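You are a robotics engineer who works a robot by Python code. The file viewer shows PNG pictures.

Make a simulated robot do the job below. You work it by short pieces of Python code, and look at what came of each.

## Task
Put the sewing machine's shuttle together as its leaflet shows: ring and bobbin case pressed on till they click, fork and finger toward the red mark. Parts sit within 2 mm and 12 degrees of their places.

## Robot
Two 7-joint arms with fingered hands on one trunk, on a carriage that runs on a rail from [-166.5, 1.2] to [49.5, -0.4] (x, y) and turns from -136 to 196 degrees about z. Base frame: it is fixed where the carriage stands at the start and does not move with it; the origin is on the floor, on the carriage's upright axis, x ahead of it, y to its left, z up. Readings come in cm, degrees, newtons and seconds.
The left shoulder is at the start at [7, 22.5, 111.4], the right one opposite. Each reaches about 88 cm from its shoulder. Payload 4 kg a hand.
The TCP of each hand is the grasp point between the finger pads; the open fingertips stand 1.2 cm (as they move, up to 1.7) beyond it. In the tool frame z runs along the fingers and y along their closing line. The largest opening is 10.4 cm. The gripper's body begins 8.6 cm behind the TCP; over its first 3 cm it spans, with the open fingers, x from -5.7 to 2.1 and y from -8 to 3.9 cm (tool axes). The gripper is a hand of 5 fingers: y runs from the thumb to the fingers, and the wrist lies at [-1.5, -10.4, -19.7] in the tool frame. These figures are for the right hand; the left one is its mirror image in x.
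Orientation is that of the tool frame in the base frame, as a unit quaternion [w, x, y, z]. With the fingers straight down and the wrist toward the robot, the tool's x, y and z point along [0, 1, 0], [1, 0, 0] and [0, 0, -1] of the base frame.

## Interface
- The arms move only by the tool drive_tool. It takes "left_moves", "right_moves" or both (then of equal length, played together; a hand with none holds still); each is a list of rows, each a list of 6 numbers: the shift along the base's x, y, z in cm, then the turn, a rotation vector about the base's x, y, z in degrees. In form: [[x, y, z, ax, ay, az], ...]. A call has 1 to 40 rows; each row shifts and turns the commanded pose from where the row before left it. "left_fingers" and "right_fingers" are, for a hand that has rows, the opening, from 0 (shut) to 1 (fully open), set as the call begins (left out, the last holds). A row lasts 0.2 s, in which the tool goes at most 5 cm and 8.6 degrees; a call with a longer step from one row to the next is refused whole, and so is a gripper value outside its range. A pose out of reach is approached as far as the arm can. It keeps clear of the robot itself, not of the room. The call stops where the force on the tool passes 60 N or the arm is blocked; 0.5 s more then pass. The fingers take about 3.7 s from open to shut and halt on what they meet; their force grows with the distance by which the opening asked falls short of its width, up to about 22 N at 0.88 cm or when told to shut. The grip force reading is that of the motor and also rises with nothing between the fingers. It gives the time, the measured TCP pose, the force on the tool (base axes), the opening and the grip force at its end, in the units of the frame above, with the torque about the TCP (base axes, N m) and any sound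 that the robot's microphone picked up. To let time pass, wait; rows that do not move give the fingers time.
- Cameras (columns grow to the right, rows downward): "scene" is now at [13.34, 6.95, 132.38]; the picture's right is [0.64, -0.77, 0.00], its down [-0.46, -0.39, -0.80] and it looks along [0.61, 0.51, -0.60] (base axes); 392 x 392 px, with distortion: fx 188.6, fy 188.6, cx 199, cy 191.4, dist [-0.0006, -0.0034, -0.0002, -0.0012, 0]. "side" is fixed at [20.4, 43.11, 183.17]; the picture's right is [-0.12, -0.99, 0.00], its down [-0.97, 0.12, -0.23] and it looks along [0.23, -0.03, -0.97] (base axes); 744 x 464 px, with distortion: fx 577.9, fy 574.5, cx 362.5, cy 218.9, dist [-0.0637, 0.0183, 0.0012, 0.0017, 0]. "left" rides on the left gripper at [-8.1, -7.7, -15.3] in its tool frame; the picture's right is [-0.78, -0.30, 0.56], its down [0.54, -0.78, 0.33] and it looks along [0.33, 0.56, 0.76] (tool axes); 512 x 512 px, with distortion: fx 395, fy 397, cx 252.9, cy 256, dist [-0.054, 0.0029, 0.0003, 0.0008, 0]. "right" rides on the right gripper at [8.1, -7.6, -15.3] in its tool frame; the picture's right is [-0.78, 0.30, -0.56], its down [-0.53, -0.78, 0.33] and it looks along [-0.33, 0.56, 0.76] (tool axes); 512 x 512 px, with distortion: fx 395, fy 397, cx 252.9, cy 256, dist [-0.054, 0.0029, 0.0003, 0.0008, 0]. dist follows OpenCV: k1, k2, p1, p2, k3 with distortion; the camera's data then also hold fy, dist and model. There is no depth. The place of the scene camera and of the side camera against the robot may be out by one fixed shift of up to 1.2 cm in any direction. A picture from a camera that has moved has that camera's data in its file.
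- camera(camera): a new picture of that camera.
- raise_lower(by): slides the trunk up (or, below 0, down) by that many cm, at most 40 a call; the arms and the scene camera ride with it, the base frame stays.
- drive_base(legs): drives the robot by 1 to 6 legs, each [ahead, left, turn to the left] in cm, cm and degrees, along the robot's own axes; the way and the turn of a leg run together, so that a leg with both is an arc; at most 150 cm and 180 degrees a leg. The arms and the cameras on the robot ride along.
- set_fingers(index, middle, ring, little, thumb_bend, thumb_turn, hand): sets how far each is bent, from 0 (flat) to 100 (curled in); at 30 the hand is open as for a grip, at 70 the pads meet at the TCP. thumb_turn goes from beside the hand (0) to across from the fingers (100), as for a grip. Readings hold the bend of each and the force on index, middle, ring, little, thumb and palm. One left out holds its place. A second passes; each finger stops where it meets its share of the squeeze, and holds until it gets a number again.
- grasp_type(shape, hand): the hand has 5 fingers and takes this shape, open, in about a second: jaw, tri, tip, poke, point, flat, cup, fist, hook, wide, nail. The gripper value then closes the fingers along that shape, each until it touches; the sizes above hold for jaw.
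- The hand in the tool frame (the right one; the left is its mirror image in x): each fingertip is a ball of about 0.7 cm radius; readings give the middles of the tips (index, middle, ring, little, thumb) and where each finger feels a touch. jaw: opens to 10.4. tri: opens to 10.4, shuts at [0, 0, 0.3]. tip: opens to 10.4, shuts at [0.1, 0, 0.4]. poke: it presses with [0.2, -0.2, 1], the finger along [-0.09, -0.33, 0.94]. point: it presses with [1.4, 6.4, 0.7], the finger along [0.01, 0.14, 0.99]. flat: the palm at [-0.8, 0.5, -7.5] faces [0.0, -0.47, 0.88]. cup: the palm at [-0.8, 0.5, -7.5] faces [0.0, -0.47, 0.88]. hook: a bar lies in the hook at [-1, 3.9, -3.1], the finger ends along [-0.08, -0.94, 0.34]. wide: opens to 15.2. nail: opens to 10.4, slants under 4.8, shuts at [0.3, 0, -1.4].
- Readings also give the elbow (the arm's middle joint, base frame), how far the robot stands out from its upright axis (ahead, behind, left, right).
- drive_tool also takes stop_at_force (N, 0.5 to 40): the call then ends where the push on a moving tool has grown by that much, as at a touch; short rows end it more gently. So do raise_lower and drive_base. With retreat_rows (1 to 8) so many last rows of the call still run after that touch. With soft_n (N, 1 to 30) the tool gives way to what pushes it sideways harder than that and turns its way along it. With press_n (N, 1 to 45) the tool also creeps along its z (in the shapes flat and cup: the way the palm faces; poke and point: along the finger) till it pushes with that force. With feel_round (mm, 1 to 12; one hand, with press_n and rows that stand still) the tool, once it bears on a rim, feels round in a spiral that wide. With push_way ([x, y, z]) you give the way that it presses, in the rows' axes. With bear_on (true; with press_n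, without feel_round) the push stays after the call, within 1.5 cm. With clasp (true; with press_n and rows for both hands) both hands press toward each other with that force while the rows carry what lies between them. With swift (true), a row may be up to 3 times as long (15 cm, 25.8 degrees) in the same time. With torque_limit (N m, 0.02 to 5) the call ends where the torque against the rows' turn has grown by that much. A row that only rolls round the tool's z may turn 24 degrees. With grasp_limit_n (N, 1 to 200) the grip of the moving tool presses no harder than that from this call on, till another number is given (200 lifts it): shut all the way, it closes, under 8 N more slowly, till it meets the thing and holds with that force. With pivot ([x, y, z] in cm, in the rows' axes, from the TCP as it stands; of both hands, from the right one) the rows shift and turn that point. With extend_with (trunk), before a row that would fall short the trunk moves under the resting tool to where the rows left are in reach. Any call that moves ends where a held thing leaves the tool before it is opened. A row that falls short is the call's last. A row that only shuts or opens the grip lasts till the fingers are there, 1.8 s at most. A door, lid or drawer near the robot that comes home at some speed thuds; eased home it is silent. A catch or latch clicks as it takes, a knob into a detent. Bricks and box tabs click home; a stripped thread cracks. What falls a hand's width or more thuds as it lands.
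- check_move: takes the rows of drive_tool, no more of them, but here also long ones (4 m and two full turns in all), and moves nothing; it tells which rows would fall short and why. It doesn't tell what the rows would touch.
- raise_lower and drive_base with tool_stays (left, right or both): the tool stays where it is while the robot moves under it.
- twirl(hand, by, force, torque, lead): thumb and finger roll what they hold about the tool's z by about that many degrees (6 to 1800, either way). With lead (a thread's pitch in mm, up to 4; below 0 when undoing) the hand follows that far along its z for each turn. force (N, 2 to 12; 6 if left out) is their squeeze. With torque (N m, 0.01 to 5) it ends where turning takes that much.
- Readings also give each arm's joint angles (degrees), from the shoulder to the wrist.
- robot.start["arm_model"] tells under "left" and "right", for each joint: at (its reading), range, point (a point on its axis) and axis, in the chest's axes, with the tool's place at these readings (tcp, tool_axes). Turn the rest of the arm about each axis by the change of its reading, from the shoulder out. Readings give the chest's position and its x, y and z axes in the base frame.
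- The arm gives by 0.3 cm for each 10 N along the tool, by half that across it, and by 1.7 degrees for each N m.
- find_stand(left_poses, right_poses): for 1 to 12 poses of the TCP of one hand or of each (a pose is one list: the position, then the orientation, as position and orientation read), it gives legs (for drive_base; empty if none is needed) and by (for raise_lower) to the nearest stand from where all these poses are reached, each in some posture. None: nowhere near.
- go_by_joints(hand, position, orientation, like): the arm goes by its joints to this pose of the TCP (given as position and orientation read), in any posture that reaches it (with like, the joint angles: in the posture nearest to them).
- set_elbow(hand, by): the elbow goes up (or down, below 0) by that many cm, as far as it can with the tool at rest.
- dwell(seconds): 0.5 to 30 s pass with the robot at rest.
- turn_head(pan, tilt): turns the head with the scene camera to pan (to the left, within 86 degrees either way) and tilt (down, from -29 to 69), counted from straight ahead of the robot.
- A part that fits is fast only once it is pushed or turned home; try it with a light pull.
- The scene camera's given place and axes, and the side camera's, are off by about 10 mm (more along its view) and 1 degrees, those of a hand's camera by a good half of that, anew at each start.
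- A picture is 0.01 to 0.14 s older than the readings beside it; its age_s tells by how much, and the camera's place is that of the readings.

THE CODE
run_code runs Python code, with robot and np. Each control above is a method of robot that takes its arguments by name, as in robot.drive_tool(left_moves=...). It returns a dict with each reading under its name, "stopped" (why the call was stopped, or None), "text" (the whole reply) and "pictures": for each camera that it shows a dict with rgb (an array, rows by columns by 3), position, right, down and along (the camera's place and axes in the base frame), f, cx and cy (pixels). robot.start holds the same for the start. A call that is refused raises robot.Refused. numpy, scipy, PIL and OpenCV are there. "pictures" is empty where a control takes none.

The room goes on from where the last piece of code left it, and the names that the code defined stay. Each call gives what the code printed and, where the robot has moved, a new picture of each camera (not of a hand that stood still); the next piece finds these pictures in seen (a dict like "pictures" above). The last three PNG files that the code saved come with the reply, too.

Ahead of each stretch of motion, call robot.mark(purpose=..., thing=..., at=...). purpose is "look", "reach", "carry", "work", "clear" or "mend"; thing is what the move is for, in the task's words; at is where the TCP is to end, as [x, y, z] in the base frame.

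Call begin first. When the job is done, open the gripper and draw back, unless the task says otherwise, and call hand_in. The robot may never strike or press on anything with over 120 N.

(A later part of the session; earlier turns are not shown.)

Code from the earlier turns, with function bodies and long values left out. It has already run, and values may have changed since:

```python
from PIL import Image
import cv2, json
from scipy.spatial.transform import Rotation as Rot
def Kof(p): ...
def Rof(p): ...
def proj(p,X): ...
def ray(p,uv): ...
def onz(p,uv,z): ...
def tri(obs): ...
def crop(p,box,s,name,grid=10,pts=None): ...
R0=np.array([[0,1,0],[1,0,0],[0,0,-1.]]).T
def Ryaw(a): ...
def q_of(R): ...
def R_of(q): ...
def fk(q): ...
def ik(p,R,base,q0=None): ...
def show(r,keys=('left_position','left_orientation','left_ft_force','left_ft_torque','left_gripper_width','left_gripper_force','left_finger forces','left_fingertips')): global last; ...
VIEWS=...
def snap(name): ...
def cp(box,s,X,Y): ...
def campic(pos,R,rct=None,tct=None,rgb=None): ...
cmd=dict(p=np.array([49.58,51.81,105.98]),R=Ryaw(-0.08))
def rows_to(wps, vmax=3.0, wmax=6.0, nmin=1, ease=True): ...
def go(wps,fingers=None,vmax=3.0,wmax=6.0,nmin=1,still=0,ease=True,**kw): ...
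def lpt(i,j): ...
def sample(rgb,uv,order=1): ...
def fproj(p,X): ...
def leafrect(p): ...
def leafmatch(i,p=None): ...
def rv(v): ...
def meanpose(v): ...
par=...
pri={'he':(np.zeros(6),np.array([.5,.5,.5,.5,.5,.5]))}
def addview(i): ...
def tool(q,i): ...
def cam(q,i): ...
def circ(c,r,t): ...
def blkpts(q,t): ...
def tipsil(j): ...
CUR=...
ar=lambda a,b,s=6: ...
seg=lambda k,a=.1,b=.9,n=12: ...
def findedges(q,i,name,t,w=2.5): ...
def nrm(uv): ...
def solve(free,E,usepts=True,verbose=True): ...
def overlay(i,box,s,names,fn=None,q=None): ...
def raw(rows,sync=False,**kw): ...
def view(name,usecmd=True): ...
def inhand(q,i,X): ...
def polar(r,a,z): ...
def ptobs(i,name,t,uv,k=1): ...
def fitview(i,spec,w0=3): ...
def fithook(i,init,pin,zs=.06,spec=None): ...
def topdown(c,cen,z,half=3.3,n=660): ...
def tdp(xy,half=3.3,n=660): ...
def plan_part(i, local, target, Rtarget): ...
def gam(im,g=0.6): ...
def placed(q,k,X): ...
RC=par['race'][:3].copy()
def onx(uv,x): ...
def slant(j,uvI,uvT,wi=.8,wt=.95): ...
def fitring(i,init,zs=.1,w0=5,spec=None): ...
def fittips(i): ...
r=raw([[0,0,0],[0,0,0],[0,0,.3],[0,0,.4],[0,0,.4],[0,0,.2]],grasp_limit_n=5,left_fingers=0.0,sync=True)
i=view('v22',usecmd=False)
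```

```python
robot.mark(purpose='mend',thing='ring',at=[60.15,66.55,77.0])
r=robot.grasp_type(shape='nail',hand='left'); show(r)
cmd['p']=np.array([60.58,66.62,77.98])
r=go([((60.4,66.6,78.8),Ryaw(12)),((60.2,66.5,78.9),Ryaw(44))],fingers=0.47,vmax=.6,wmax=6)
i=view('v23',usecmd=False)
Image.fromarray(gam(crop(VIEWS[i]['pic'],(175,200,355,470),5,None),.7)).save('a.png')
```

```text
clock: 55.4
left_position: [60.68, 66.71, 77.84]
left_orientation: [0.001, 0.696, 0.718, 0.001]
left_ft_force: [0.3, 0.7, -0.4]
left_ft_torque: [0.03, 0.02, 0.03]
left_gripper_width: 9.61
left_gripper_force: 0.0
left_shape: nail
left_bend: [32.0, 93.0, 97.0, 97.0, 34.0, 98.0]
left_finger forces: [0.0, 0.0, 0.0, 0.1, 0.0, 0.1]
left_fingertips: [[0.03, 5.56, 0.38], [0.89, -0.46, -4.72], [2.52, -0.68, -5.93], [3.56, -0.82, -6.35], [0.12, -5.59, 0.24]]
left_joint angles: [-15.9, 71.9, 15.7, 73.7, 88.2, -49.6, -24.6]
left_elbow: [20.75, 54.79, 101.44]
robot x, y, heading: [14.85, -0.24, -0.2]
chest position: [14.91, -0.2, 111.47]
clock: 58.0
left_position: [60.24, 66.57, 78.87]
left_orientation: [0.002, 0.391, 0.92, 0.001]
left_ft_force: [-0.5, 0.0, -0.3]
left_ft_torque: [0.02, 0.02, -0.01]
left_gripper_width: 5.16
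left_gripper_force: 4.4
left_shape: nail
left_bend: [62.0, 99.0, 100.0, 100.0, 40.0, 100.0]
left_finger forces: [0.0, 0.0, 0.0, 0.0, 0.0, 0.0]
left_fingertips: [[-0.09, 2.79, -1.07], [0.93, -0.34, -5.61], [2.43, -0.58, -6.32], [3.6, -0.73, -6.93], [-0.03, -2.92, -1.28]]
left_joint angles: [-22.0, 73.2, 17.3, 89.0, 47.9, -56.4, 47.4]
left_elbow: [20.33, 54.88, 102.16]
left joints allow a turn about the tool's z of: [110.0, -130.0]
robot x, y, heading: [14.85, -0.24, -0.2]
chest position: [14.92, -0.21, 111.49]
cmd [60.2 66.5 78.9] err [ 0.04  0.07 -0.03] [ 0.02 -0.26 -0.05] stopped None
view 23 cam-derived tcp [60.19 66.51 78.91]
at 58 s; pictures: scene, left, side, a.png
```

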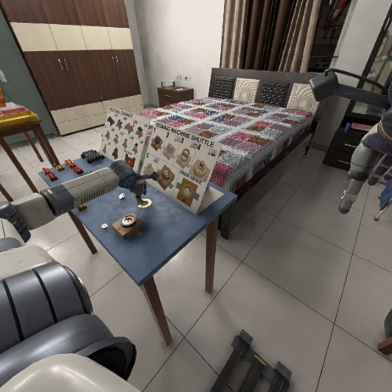

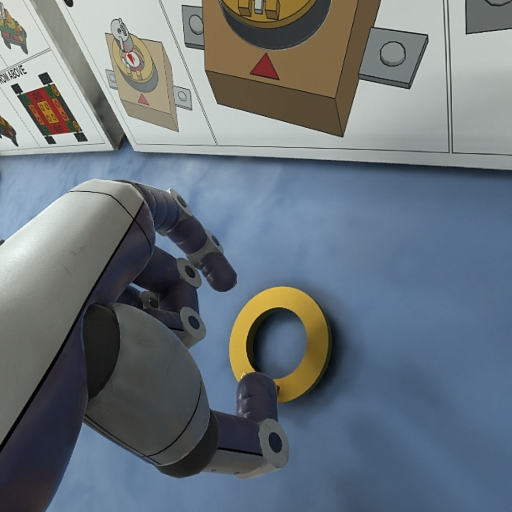

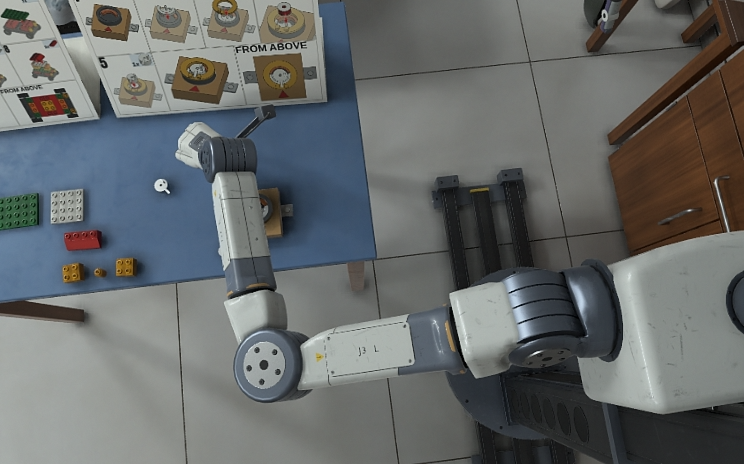

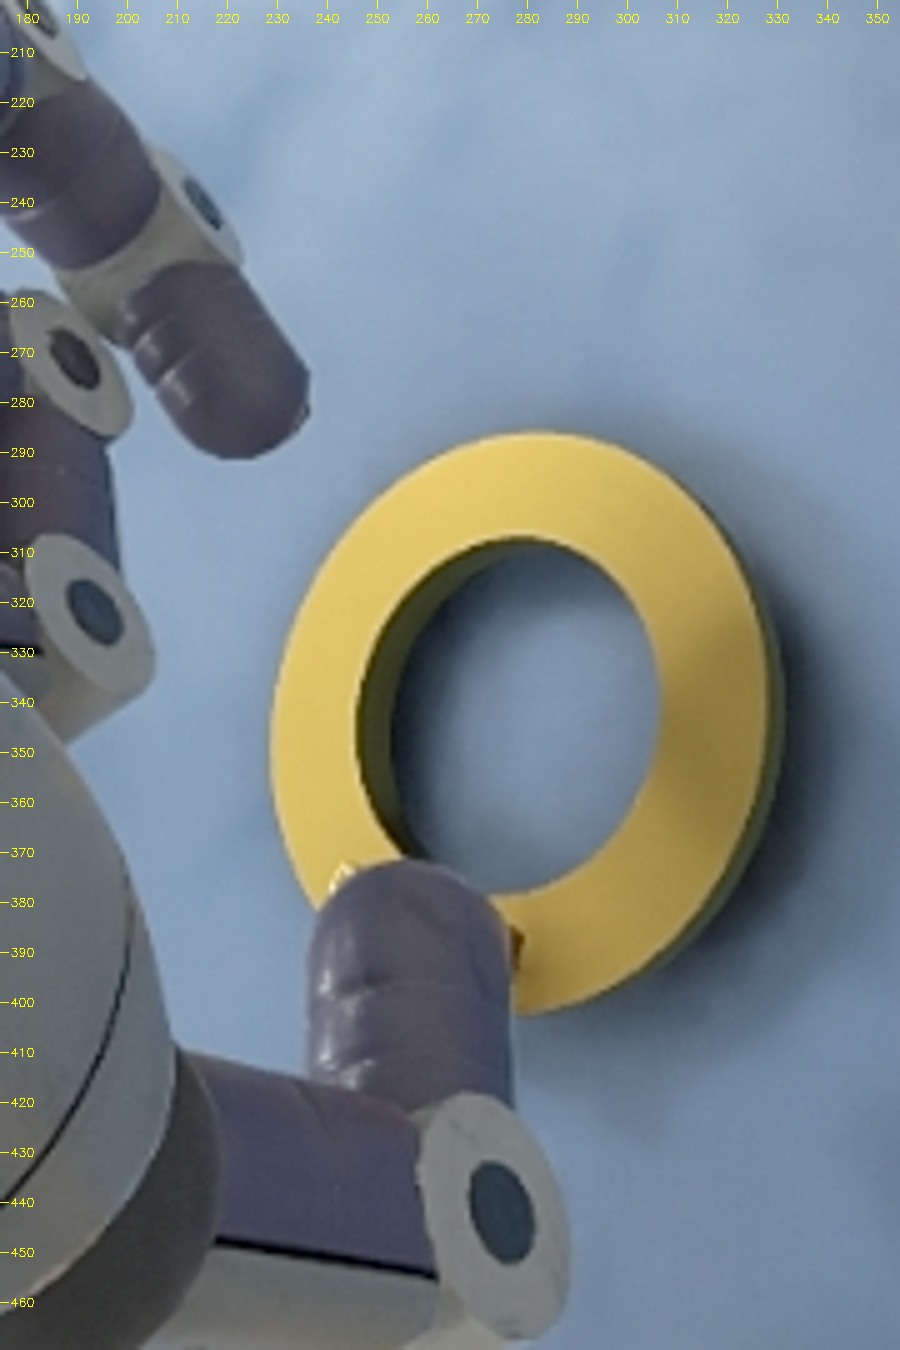

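```python
slant(23,(215,239.5),(275,442),.85,1.0)
par['ring2']=np.array([60.2,66.55])
for it,w in enumerate((5,2,1.5)): solve(['ring2'],[findedges(par,23,'r2O',ar(-110,140),w),findedges(par,23,'r2I',ar(-110,140),w)],False,it==2)
print(tool(par,23)[0])
d=np.r_[par['ring2'],0]-tool(par,23)[0];d[2]=0
r=go([(cmd['p']+d+[0,0,-1.5],Ryaw(44))],fingers=0.545,vmax=.5,grasp_limit_n=10)
i=view('v24',usecmd=False)
fitring(i,[0,0,0,0,0,-.7],spec=[('g_O',np.r_[ar(-140,-20),ar(25,100)]),('g_I',ar(-140,100))])
Image.fromarray(gam(overlay(i,(175,200,355,470),5,['g_O']),.7)).save('a.png')
```

```text
23 index [-0.85  1.29 -1.07] 50 1.67 thumb [-1.   -2.23 -1.53] 56 2.7
ring2 [60.198, 66.612] +- [0. 0.]
[(23, 'r2O', 42, 0.13), (23, 'r2I', 42, 0.18)]
[60.22 66.54 78.89]
clock: 59.3
left_position: [60.29, 66.51, 77.28]
left_orientation: [0.001, 0.391, 0.92, 0.001]
left_ft_force: [-0.3, -0.6, 0.8]
left_ft_torque: [0.01, 0.01, -0.02]
left_gripper_width: 5.64
left_gripper_force: 0.0
left_shape: nail
left_bend: [53.0, 93.0, 95.0, 97.0, 38.0, 100.0]
left_finger forces: [0.1, 0.1, 0.0, 0.1, 0.1, 0.1]
left_fingertips: [[-0.02, 3.53, -0.84], [0.92, -0.41, -4.74], [2.56, -0.68, -5.57], [3.55, -0.72, -6.16], [0.06, -3.74, -0.78]]
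left_joint angles: [-20.2, 72.5, 14.0, 87.9, 46.9, -54.7, 47.9]
left_elbow: [20.33, 54.9, 101.42]
left joints allow a turn about the tool's z of: [100.0, -130.0]
robot x, y, heading: [14.85, -0.24, -0.2]
chest position: [14.91, -0.21, 111.49]
cmd [60.18 66.57 77.4 ] err [ 0.11 -0.06 -0.12] [ 0.06 -0.15 -0.05] stopped None
view 24 cam-derived tcp [60.19 66.52 77.29]
h24 [0.181, 0.013, -0.0, 0.036, 0.071, -0.676] +- [0.35 0.3  0.1  0.03 0.02 0.05]
[(24, 'g_O', 34, 0.13), (24, 'g_I', 41, 0.14)]
at 59 s; pictures: scene, left, side, a.png
```

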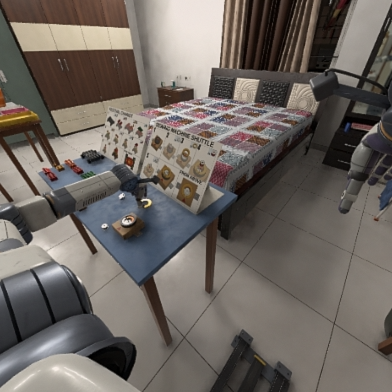

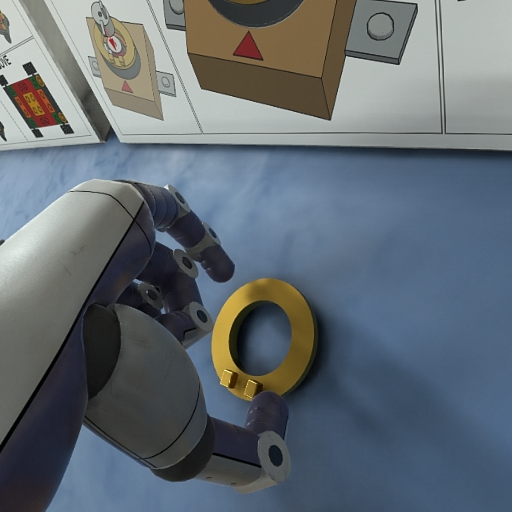

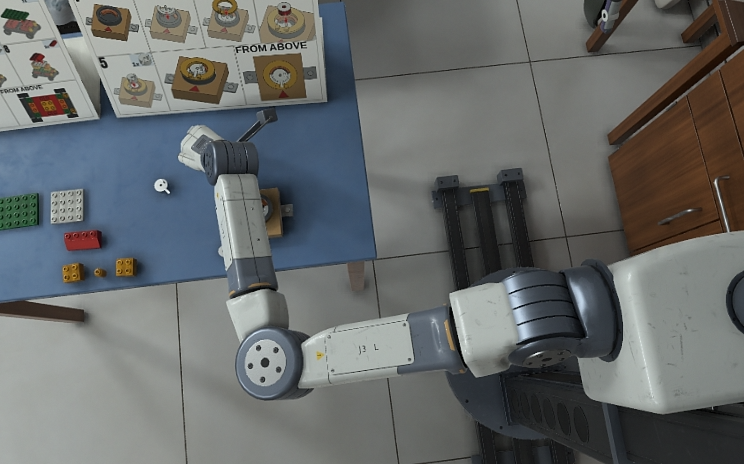

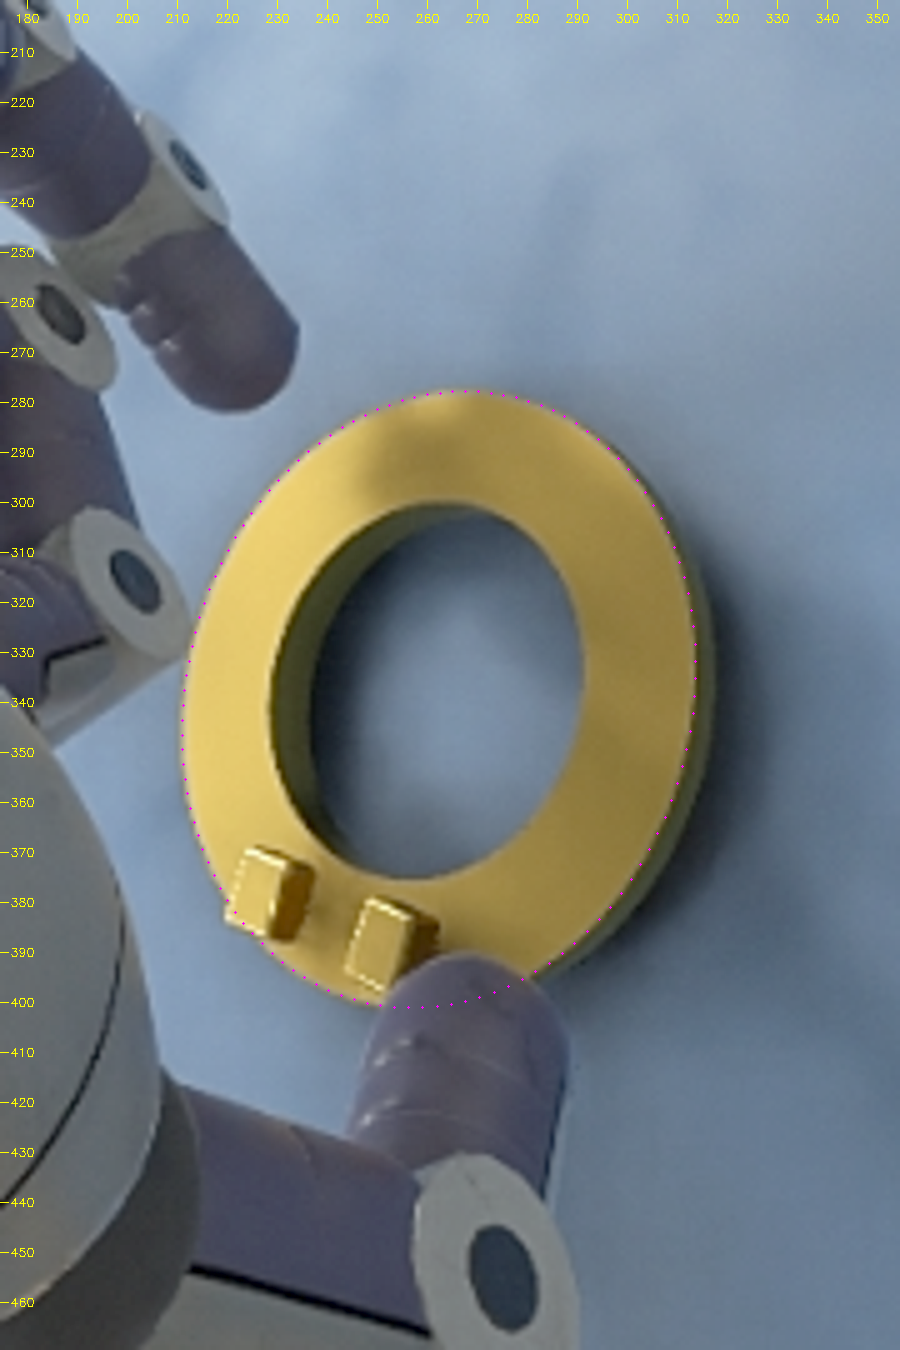

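```python
r=raw([[0,.07,-.4],[0,.07,-.4],[0,0,-.25]])
r=raw([[0,0,0]]*3,press_n=3,sync=True)
i=view('v25',usecmd=False)
r=raw([[0,0,0]]*2,left_fingers=0.0,grasp_limit_n=10,press_n=3,sync=True)
i=view('v26',usecmd=False)
RSP=[('g_O',np.r_[ar(-140,-20),ar(25,100)]),('g_I',ar(-140,100))]
fitring(i,[0,0,0,0,0,.5],spec=RSP)
Image.fromarray(gam(overlay(i,(175,200,355,470),5,['g_O']),.7)).save('a.png')
```

```text
clock: 60.2
left_position: [60.31, 66.74, 76.32]
left_orientation: [0.002, 0.391, 0.92, 0.001]
left_ft_force: [0.3, 0.1, -0.2]
left_ft_torque: [0.0, -0.02, 0.01]
left_gripper_width: 5.64
left_gripper_force: 0.2
left_shape: nail
left_bend: [53.0, 93.0, 95.0, 96.0, 38.0, 100.0]
left_finger forces: [0.1, 0.0, 0.1, 0.0, 0.0, 0.0]
left_fingertips: [[-0.02, 3.53, -0.84], [0.92, -0.41, -4.74], [2.56, -0.68, -5.57], [3.63, -0.71, -6.27], [0.06, -3.74, -0.78]]
left_joint angles: [-19.3, 72.9, 11.2, 86.8, 46.8, -52.8, 48.8]
left_elbow: [20.46, 55.19, 101.85]
left joints allow a turn about the tool's z of: [100.0, -130.0]
robot x, y, heading: [14.85, -0.24, -0.2]
chest position: [14.92, -0.22, 111.5]
cmd [60.18 66.71 76.35] err [ 0.13  0.03 -0.03] [ 0.02 -0.26 -0.05] stopped None
clock: 61.1
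left_position: [60.24, 66.7, 76.14]
left_orientation: [0.001, 0.391, 0.92, 0.001]
left_ft_force: [0.3, -0.3, 2.5]
left_mean force: [0.41, -0.41, 0.54]
left_ft_torque: [-0.04, 0.09, -0.01]
left_gripper_width: 5.66
left_gripper_force: 0.0
left_shape: nail
left_bend: [53.0, 93.0, 95.0, 96.0, 38.0, 100.0]
left_finger forces: [0.0, 0.0, 0.1, 0.0, 2.7, 0.0]
left_fingertips: [[-0.02, 3.53, -0.84], [0.92, -0.41, -4.74], [2.56, -0.68, -5.57], [3.63, -0.71, -6.27], [-0.02, -3.55, -0.79]]
left_touch: [-, -, -, -, [0.29, -3.43, 0.09]]
left_joint angles: [-18.8, 72.8, 10.7, 86.5, 46.7, -52.6, 48.7]
left_elbow: [20.72, 54.85, 101.54]
left joints allow a turn about the tool's z of: [100.0, -130.0]
robot x, y, heading: [14.85, -0.24, -0.2]
chest position: [14.88, -0.26, 111.51]
cmd [60.18 66.71 76.35] err [ 0.06 -0.01 -0.21] [ 0.06 -0.15 -0.05] stopped None
view 25 cam-derived tcp [60.17 66.74 76.03]
clock: 62.2
left_position: [60.4, 66.83, 75.91]
left_orientation: [0.001, 0.391, 0.92, -0.001]
left_ft_force: [0.1, -0.4, 2.2]
left_mean force: [-0.31, -0.12, 3.76]
left_ft_torque: [-0.02, 0.04, 0.02]
left_gripper_width: 5.04
left_gripper_force: 5.4
left_shape: nail
left_bend: [59.0, 96.0, 98.0, 99.0, 38.0, 100.0]
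left_finger forces: [4.3, 0.1, 0.0, 0.0, 4.7, 0.1]
left_fingertips: [[0.01, 3.13, -1.19], [0.97, -0.38, -5.17], [2.55, -0.7, -5.95], [3.57, -0.7, -6.58], [-0.04, -3.32, -1.19]]
left_touch: [[0.14, 2.81, -0.61], -, -, -, [-0.02, -2.77, -0.58]]
left_joint angles: [-18.3, 72.9, 10.1, 86.1, 47.2, -52.7, 48.4]
left_elbow: [20.95, 54.98, 101.86]
left joints allow a turn about the tool's z of: [100.0, -130.0]
robot x, y, heading: [14.86, -0.24, -0.2]
chest position: [14.9, -0.26, 111.5]
cmd [60.18 66.71 76.14] err [ 0.22  0.12 -0.23] [-0.15 -0.06 -0.05] stopped None
view 26 cam-derived tcp [60.27 66.7  75.96]
h26 [0.612, -0.405, 0.0, 0.059, -0.033, 0.6] +- [0.35 0.28 0.1  0.03 0.02 0.05]
[(26, 'g_O', 29, 0.16), (26, 'g_I', 41, 0.16)]
at 62 s; pictures: scene, left, side, a.png
```

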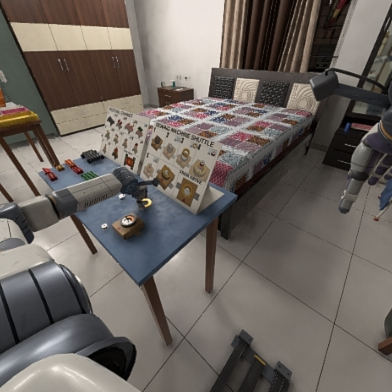

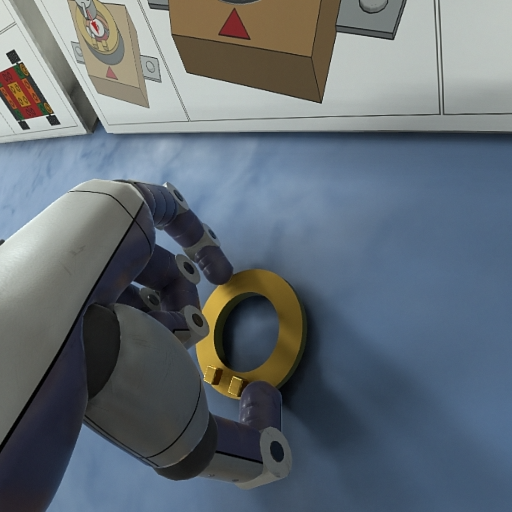

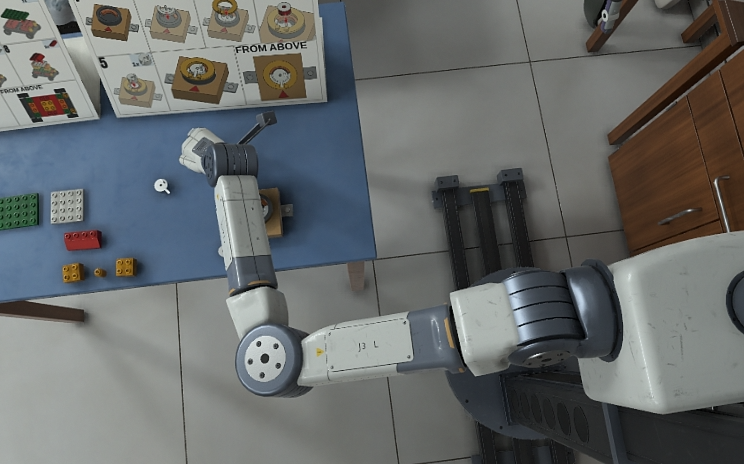

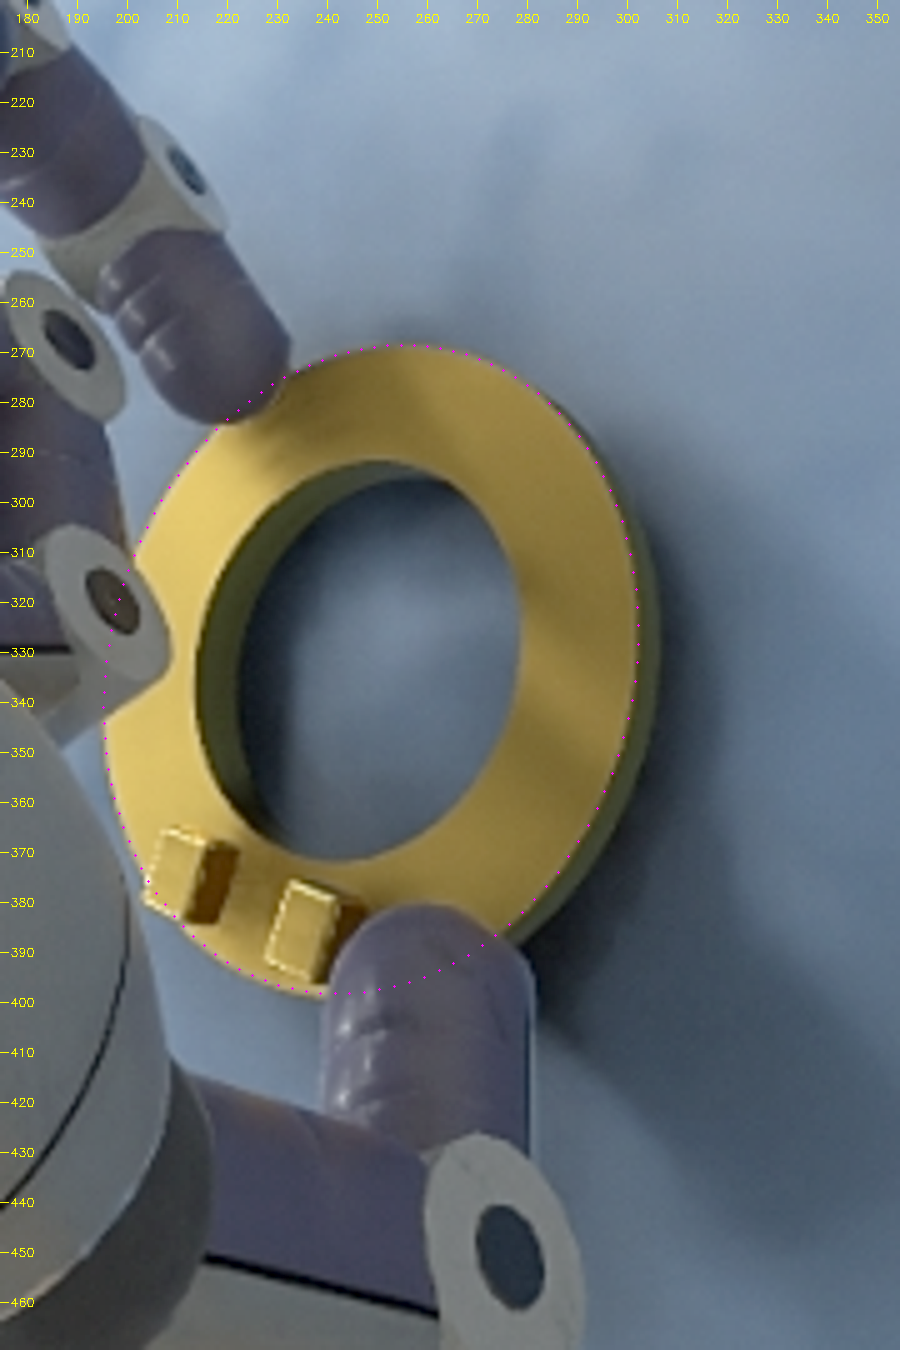

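```python
robot.mark(purpose='carry',thing='ring',at=[48.4,59.6,79.9])
r=raw([[0,0,.7],[0,0,.7],[0,0,0],[0,0,0]],sync=True)
i=view('v27',usecmd=False)
fitring(i,[0,0,0,0,0,.55],spec=RSP)
Image.fromarray(gam(overlay(i,(175,200,355,470),5,['g_O']),.7)).save('a.png')
```

```text
clock: 63.4
left_position: [60.36, 66.67, 77.36]
left_orientation: [0.001, 0.391, 0.92, -0.001]
left_ft_force: [1.0, 0.2, -0.6]
left_mean force: [0.01, -0.21, -0.42]
left_ft_torque: [-0.01, -0.02, -0.04]
left_gripper_width: 5.12
left_gripper_force: 10.0
left_shape: nail
left_bend: [59.0, 100.0, 100.0, 100.0, 38.0, 100.0]
left_finger forces: [7.4, 0.0, 0.1, 0.0, 7.4, 0.1]
left_fingertips: [[-0.09, 3.09, -1.31], [0.86, -0.27, -5.69], [2.51, -0.53, -6.35], [3.72, -0.55, -6.94], [-0.13, -3.11, -1.2]]
left_touch: [[0.38, 2.81, -0.63], -, -, -, [0.28, -2.77, -0.32]]
left_joint angles: [-20.7, 73.5, 13.7, 87.5, 48.1, -54.2, 48.0]
left_elbow: [20.59, 55.17, 101.97]
left joints allow a turn about the tool's z of: [100.0, -130.0]
robot x, y, heading: [14.85, -0.24, -0.2]
chest position: [14.92, -0.22, 111.51]
cmd [60.18 66.71 77.31] err [ 0.18 -0.04  0.05] [-0.15 -0.06 -0.05] stopped None
view 27 cam-derived tcp [60.14 66.57 77.26]
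h27 [10.359, -1.086, 0.0, 0.005, -0.087, 0.547] +- [0.43 0.36 0.1  0.02 0.02 0.04]
[(27, 'g_O', 29, 0.23), (27, 'g_I', 39, 0.13)]
at 63 s; pictures: scene, left, side, a.png
```

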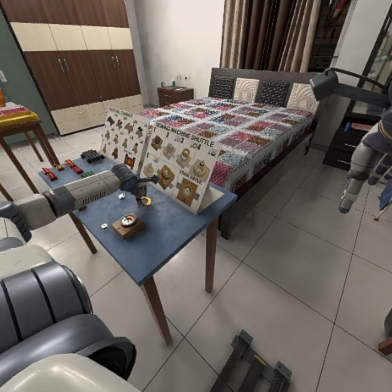

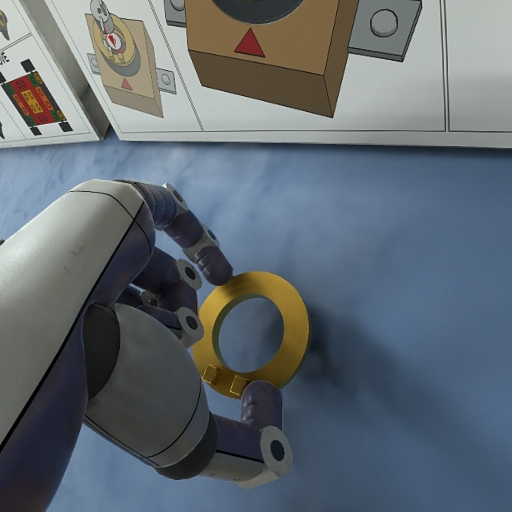

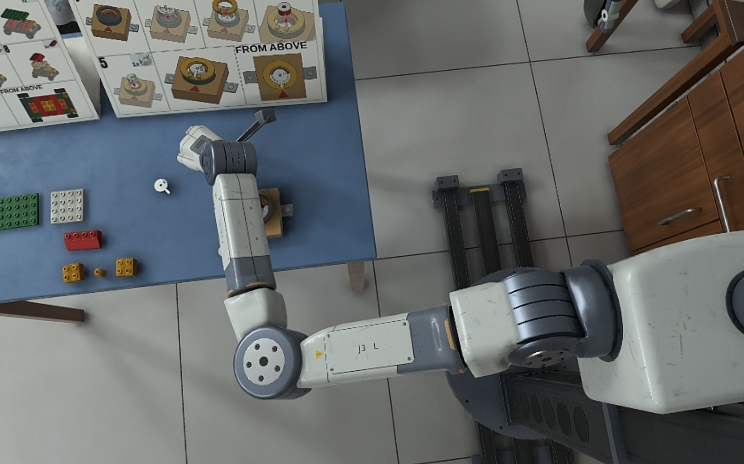

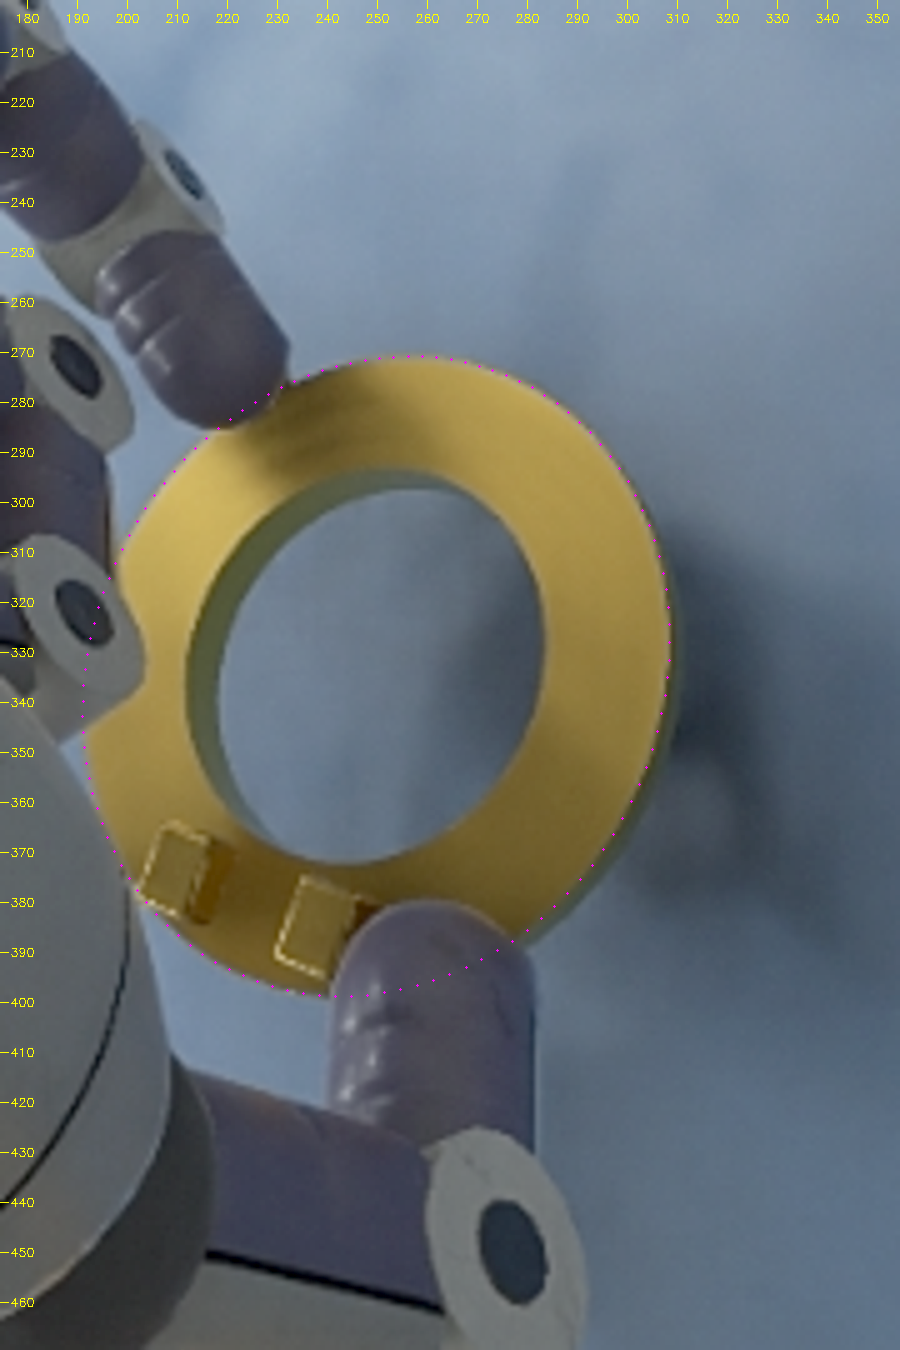

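```python
r=robot.dwell(seconds=0.5);show(r)
i=view('v28',usecmd=False)
fitring(i,par['h27'],spec=RSP)
```

```text
clock: 63.9
left_position: [60.36, 66.68, 77.35]
left_orientation: [0.001, 0.391, 0.92, -0.001]
left_ft_force: [-0.7, 0.4, -0.9]
left_mean force: [0.23, -0.42, -0.7]
left_ft_torque: [0.0, -0.01, 0.05]
left_gripper_width: 5.12
left_gripper_force: 9.9
left_shape: nail
left_bend: [59.0, 100.0, 100.0, 100.0, 38.0, 100.0]
left_finger forces: [7.8, 0.0, 0.1, 0.1, 7.7, 0.1]
left_fingertips: [[-0.09, 3.09, -1.31], [0.91, -0.15, -5.96], [2.51, -0.33, -6.54], [3.73, -0.65, -7.02], [-0.13, -3.11, -1.2]]
left_touch: [[0.34, 2.79, -0.66], -, -, -, [0.31, -2.82, -0.28]]
left_joint angles: [-20.7, 73.5, 13.7, 87.5, 48.1, -54.2, 48.0]
left_elbow: [20.59, 55.17, 101.97]
robot x, y, heading: [14.85, -0.24, -0.2]
chest position: [14.92, -0.21, 111.51]
view 28 cam-derived tcp [60.13 66.58 77.24]
h28 [10.494, -0.96, 0.0, 0.018, -0.087, 0.542] +- [0.43 0.36 0.1  0.02 0.02 0.04]
[(28, 'g_O', 31, 0.43), (28, 'g_I', 41, 0.14)]
at 64 s; pictures: scene, side
```

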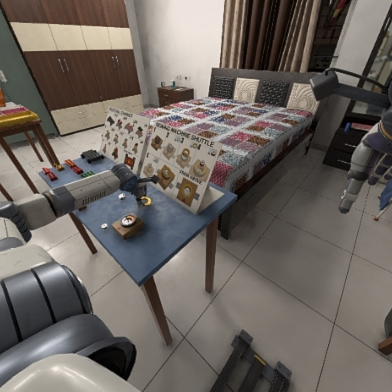

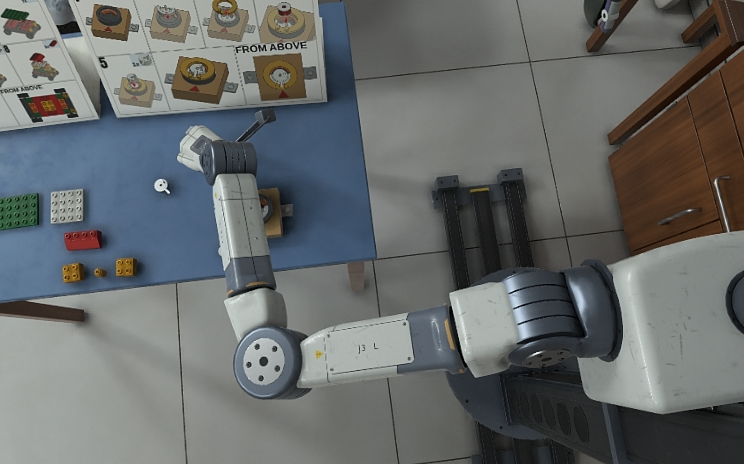

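```python
def parttop(i,z,fn=None,half=3.3,n=660):
    g=np.linspace(half,-half,n);Yg,Xg=np.meshgrid(g,g);c=cam(par,i)
    Xl=np.stack([Xg,Yg,0*Xg+z],-1)
    return sample(c['rgb'],fproj(c,inhand(par,i,Xl) if fn is None else fn(Xl)),3).clip(0,255).astype(np.uint8).copy()
def setyaw(k,a):
    par[k][:3]=Rot.from_matrix(rv(par[k][:3])@rv([0,0,a])).as_rotvec(degrees=True)
def forkdraw(im):
    for s in (1,-1): cv2.rectangle(im,tdp([-2.66,s*.48]),tdp([-1.93,s*1.02]),(255,0,255),1)
    return im
setyaw('h28',-41);setyaw('h24',-41)
Image.fromarray(np.vstack([cv2.resize(forkdraw(parttop(j,.45))[440:660,160:500],None,fx=3,fy=3) for j in (24,28)])).save('a.png')
```

```text
at 64 s; pictures: a.png
```

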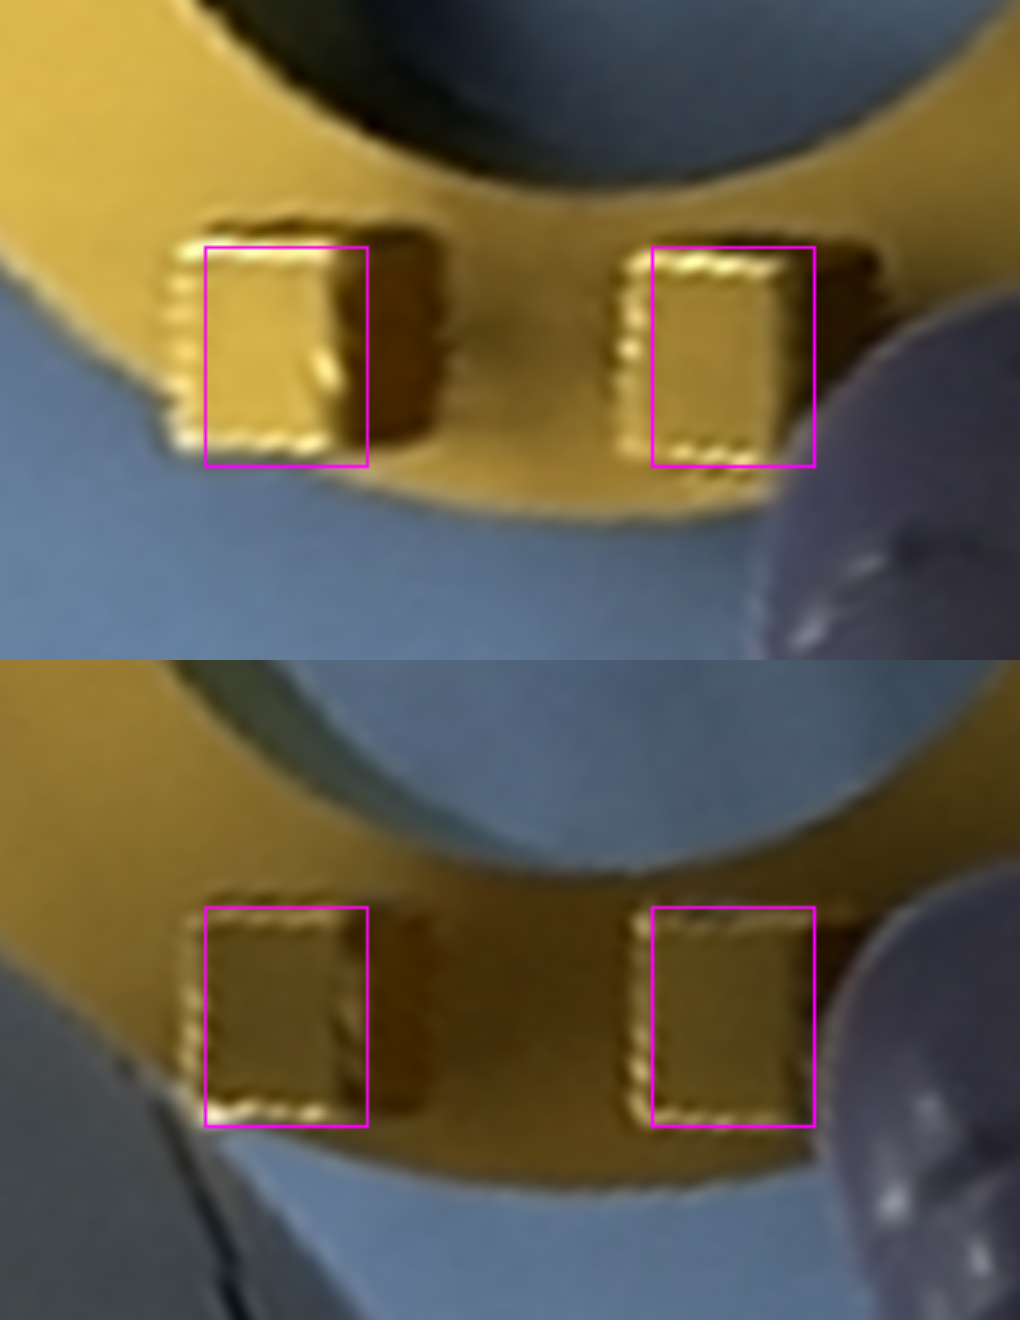

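```python
setyaw('h28',-1.2)
cmd['p']=np.array([60.2,66.66,77.3])
BY=par['blk'][0]
p,R=tool(par,28);Rp=R@R0.T@rv(par['h28'][:3]);print(Rot.from_matrix(Rp).as_rotvec(degrees=True))
Rhalf=rv(Rot.from_matrix(Rp).as_rotvec(degrees=True)*.6)
w=[plan_part(28,[0,0,0],[59.3,66.1,81.8],Rhalf),plan_part(28,[0,0,0],RC+[0.6,0.35,2.8],rv([0,0,BY])),plan_part(28,[0,0,0],RC+[0,0,1.25],rv([0,0,BY]))]
r=go(w,vmax=1.4,wmax=3)
i=view('v29',usecmd=False)
par['h29']=par['h28'].copy()
Image.fromarray(gam(overlay(i,(175,230,375,470),5,['g_O','raceO','raceI','blk']),.7)).save('a.png')
```

```text
[8.17 6.52 1.77]
clock: 67.7
left_position: [48.32, 59.51, 80.85]
left_orientation: [0.082, 0.407, 0.909, -0.046]
left_ft_force: [-0.8, 0.7, -0.2]
left_ft_torque: [0.01, 0.01, 0.04]
left_gripper_width: 5.12
left_gripper_force: 9.7
left_shape: nail
left_bend: [59.0, 100.0, 100.0, 100.0, 38.0, 100.0]
left_finger forces: [7.8, 0.0, 0.0, 0.0, 7.7, 0.0]
left_fingertips: [[-0.09, 3.09, -1.31], [0.85, -0.29, -5.84], [2.51, -0.33, -6.54], [3.73, -0.65, -7.02], [-0.13, -3.11, -1.2]]
left_touch: [[0.36, 2.84, -0.65], -, -, -, [0.31, -2.83, -0.3]]
left_joint angles: [-44.5, 46.0, 53.6, 114.2, 52.6, -65.6, 33.9]
left_elbow: [7.0, 47.96, 94.27]
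left joints allow a turn about the tool's z of: [200.0, -130.0]
robot x, y, heading: [14.85, -0.24, -0.2]
chest position: [14.97, -0.1, 111.48]
cmd [48.32 59.63 80.92] err [ 0.   -0.12 -0.07] [-0.34 -0.11 -0.03] stopped None
view 29 cam-derived tcp [48.27 59.46 80.82]
at 68 s; pictures: scene, left, side, a.png
```

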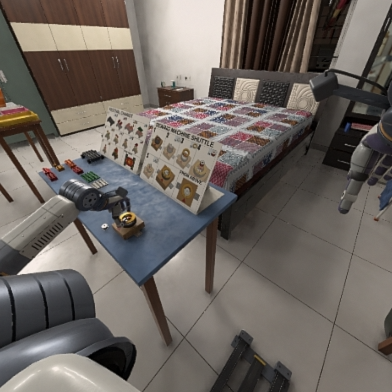

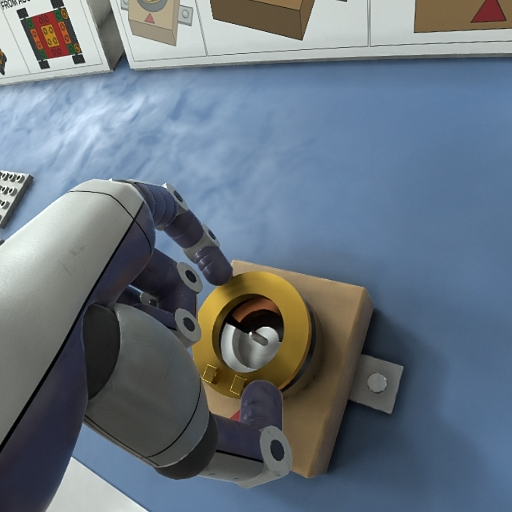

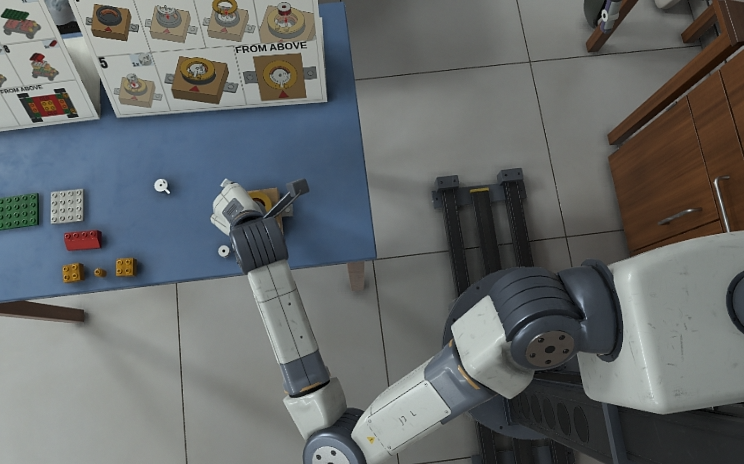

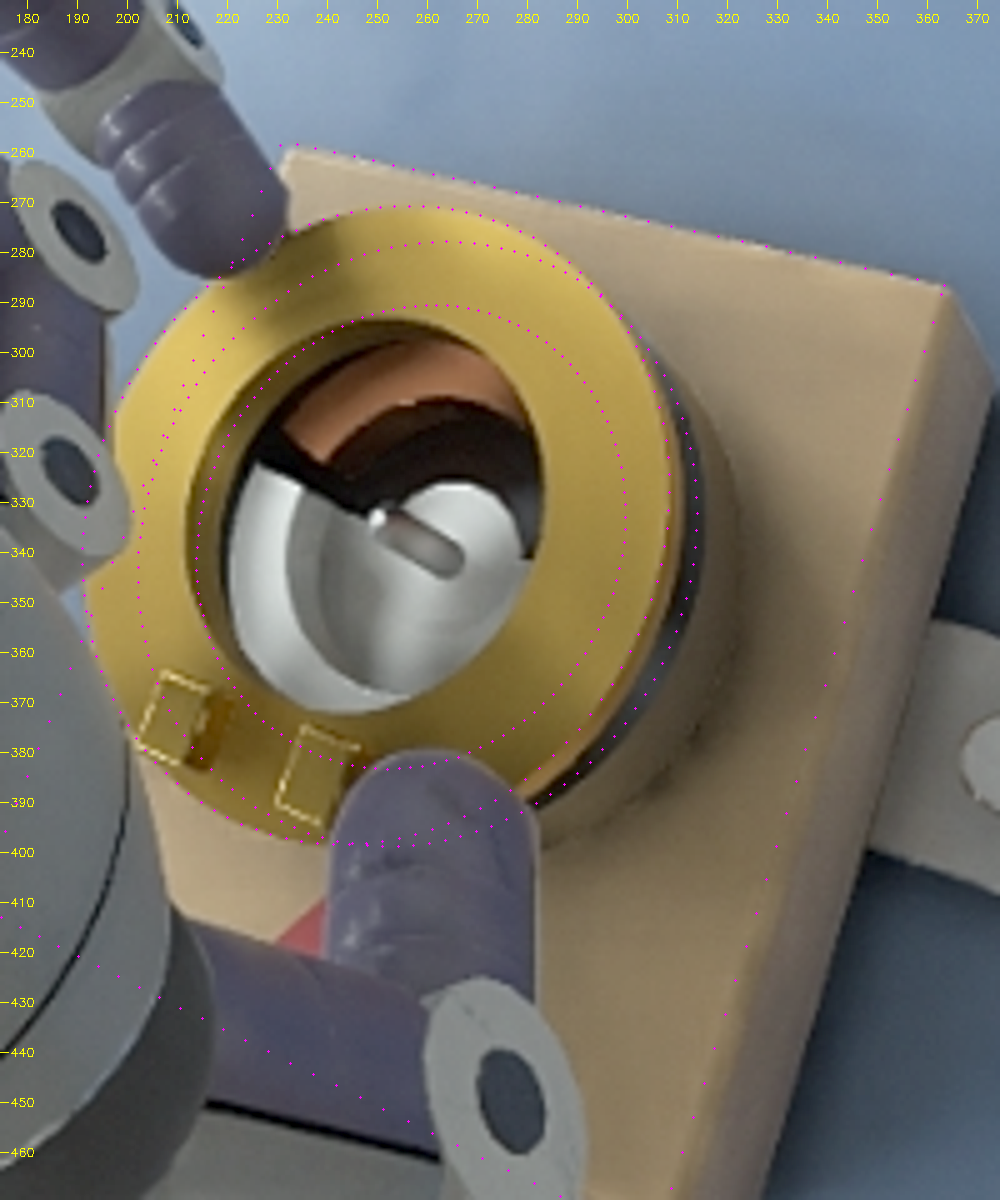

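```python
# refresh seat of hook and driver with the latest calibration
for it in range(2): solve(['sh'],[findedges(par,13,n,t,2) for n,t in [('s_O',ar(85,170)),('s_I',ar(90,200)),('s_hub',ar(-60,20,10)),('s_A',np.linspace(1.6,2,4)),('s_B',np.linspace(1.6,2,4))]],False,it==1)
RS2=[('blk',seg(0,.08,.92)),('s_O',ar(95,135)),('s_I',ar(95,170)),('s_hub',ar(-60,30,10)),('drvI',ar(-20,50,8)),('raceO',ar(-110,-55,6))]
def fitring(i,init,zs=.1,w0=5,spec=None):
    init=np.array(init,float)
    par['h%d'%i]=init.copy();pri['h%d'%i]=(init.copy(),np.array([8,8,.1,.5,.5,zs]))
    for it,w in enumerate((w0,2,1.5)):
        solve(['h%d'%i],[findedges(par,i,n,t,w) for n,t in spec or RSP],False,it==2)
    p,R=tool(par,i)
    print('ring top centre - race',inhand(par,i,[[0,0,0]])-RC,'rot',Rot.from_matrix(R@R0.T@rv(par['h%d'%i][:3])).as_rotvec(degrees=True))
fitview(29,RS2,2.5);fitring(29,par['h28'],zs=.04,w0=2)
Image.fromarray(gam(overlay(29,(185,250,375,410),6,['g_O','g_I','raceO','s_I','s_hub','blk','drvI']),.7)).save('a.png')
```

```text
sh [-0.136, -0.248, 3.755, -0.019, 0.061, -0.419] +- [0.98 0.6  0.44 0.01 0.02 0.05]
[(13, 's_O', 15, 0.25), (13, 's_I', 19, 0.14), (13, 's_hub', 9, 0.08), (13, 's_A', 4, 0.08), (13, 's_B', 4, 0.11)]
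v29 [0.046, 0.045, -0.019, 0.029, 0.094, -0.029] +- [0.11 0.11 0.1  0.01 0.01 0.02]
[(29, 'blk', 12, 0.16), (29, 's_O', 7, 0.23), (29, 's_I', 13, 0.17), (29, 's_hub', 10, 0.28), (29, 'drvI', 9, 0.36), (29, 'raceO', 9, 0.1)]
tool [48.33 59.58 80.81] [-10.52  -2.92  41.75]
h29 [10.139, 2.528, -42.079, 0.012, -0.083, 0.537] +- [0.35 0.38 0.1  0.02 0.01 0.03]
[(29, 'g_O', 28, 0.39), (29, 'g_I', 41, 0.15)]
ring top centre - race [[-0.04 -0.02  1.13]] rot [-0.19 -0.52 -0.29]
at 68 s; pictures: a.png
```

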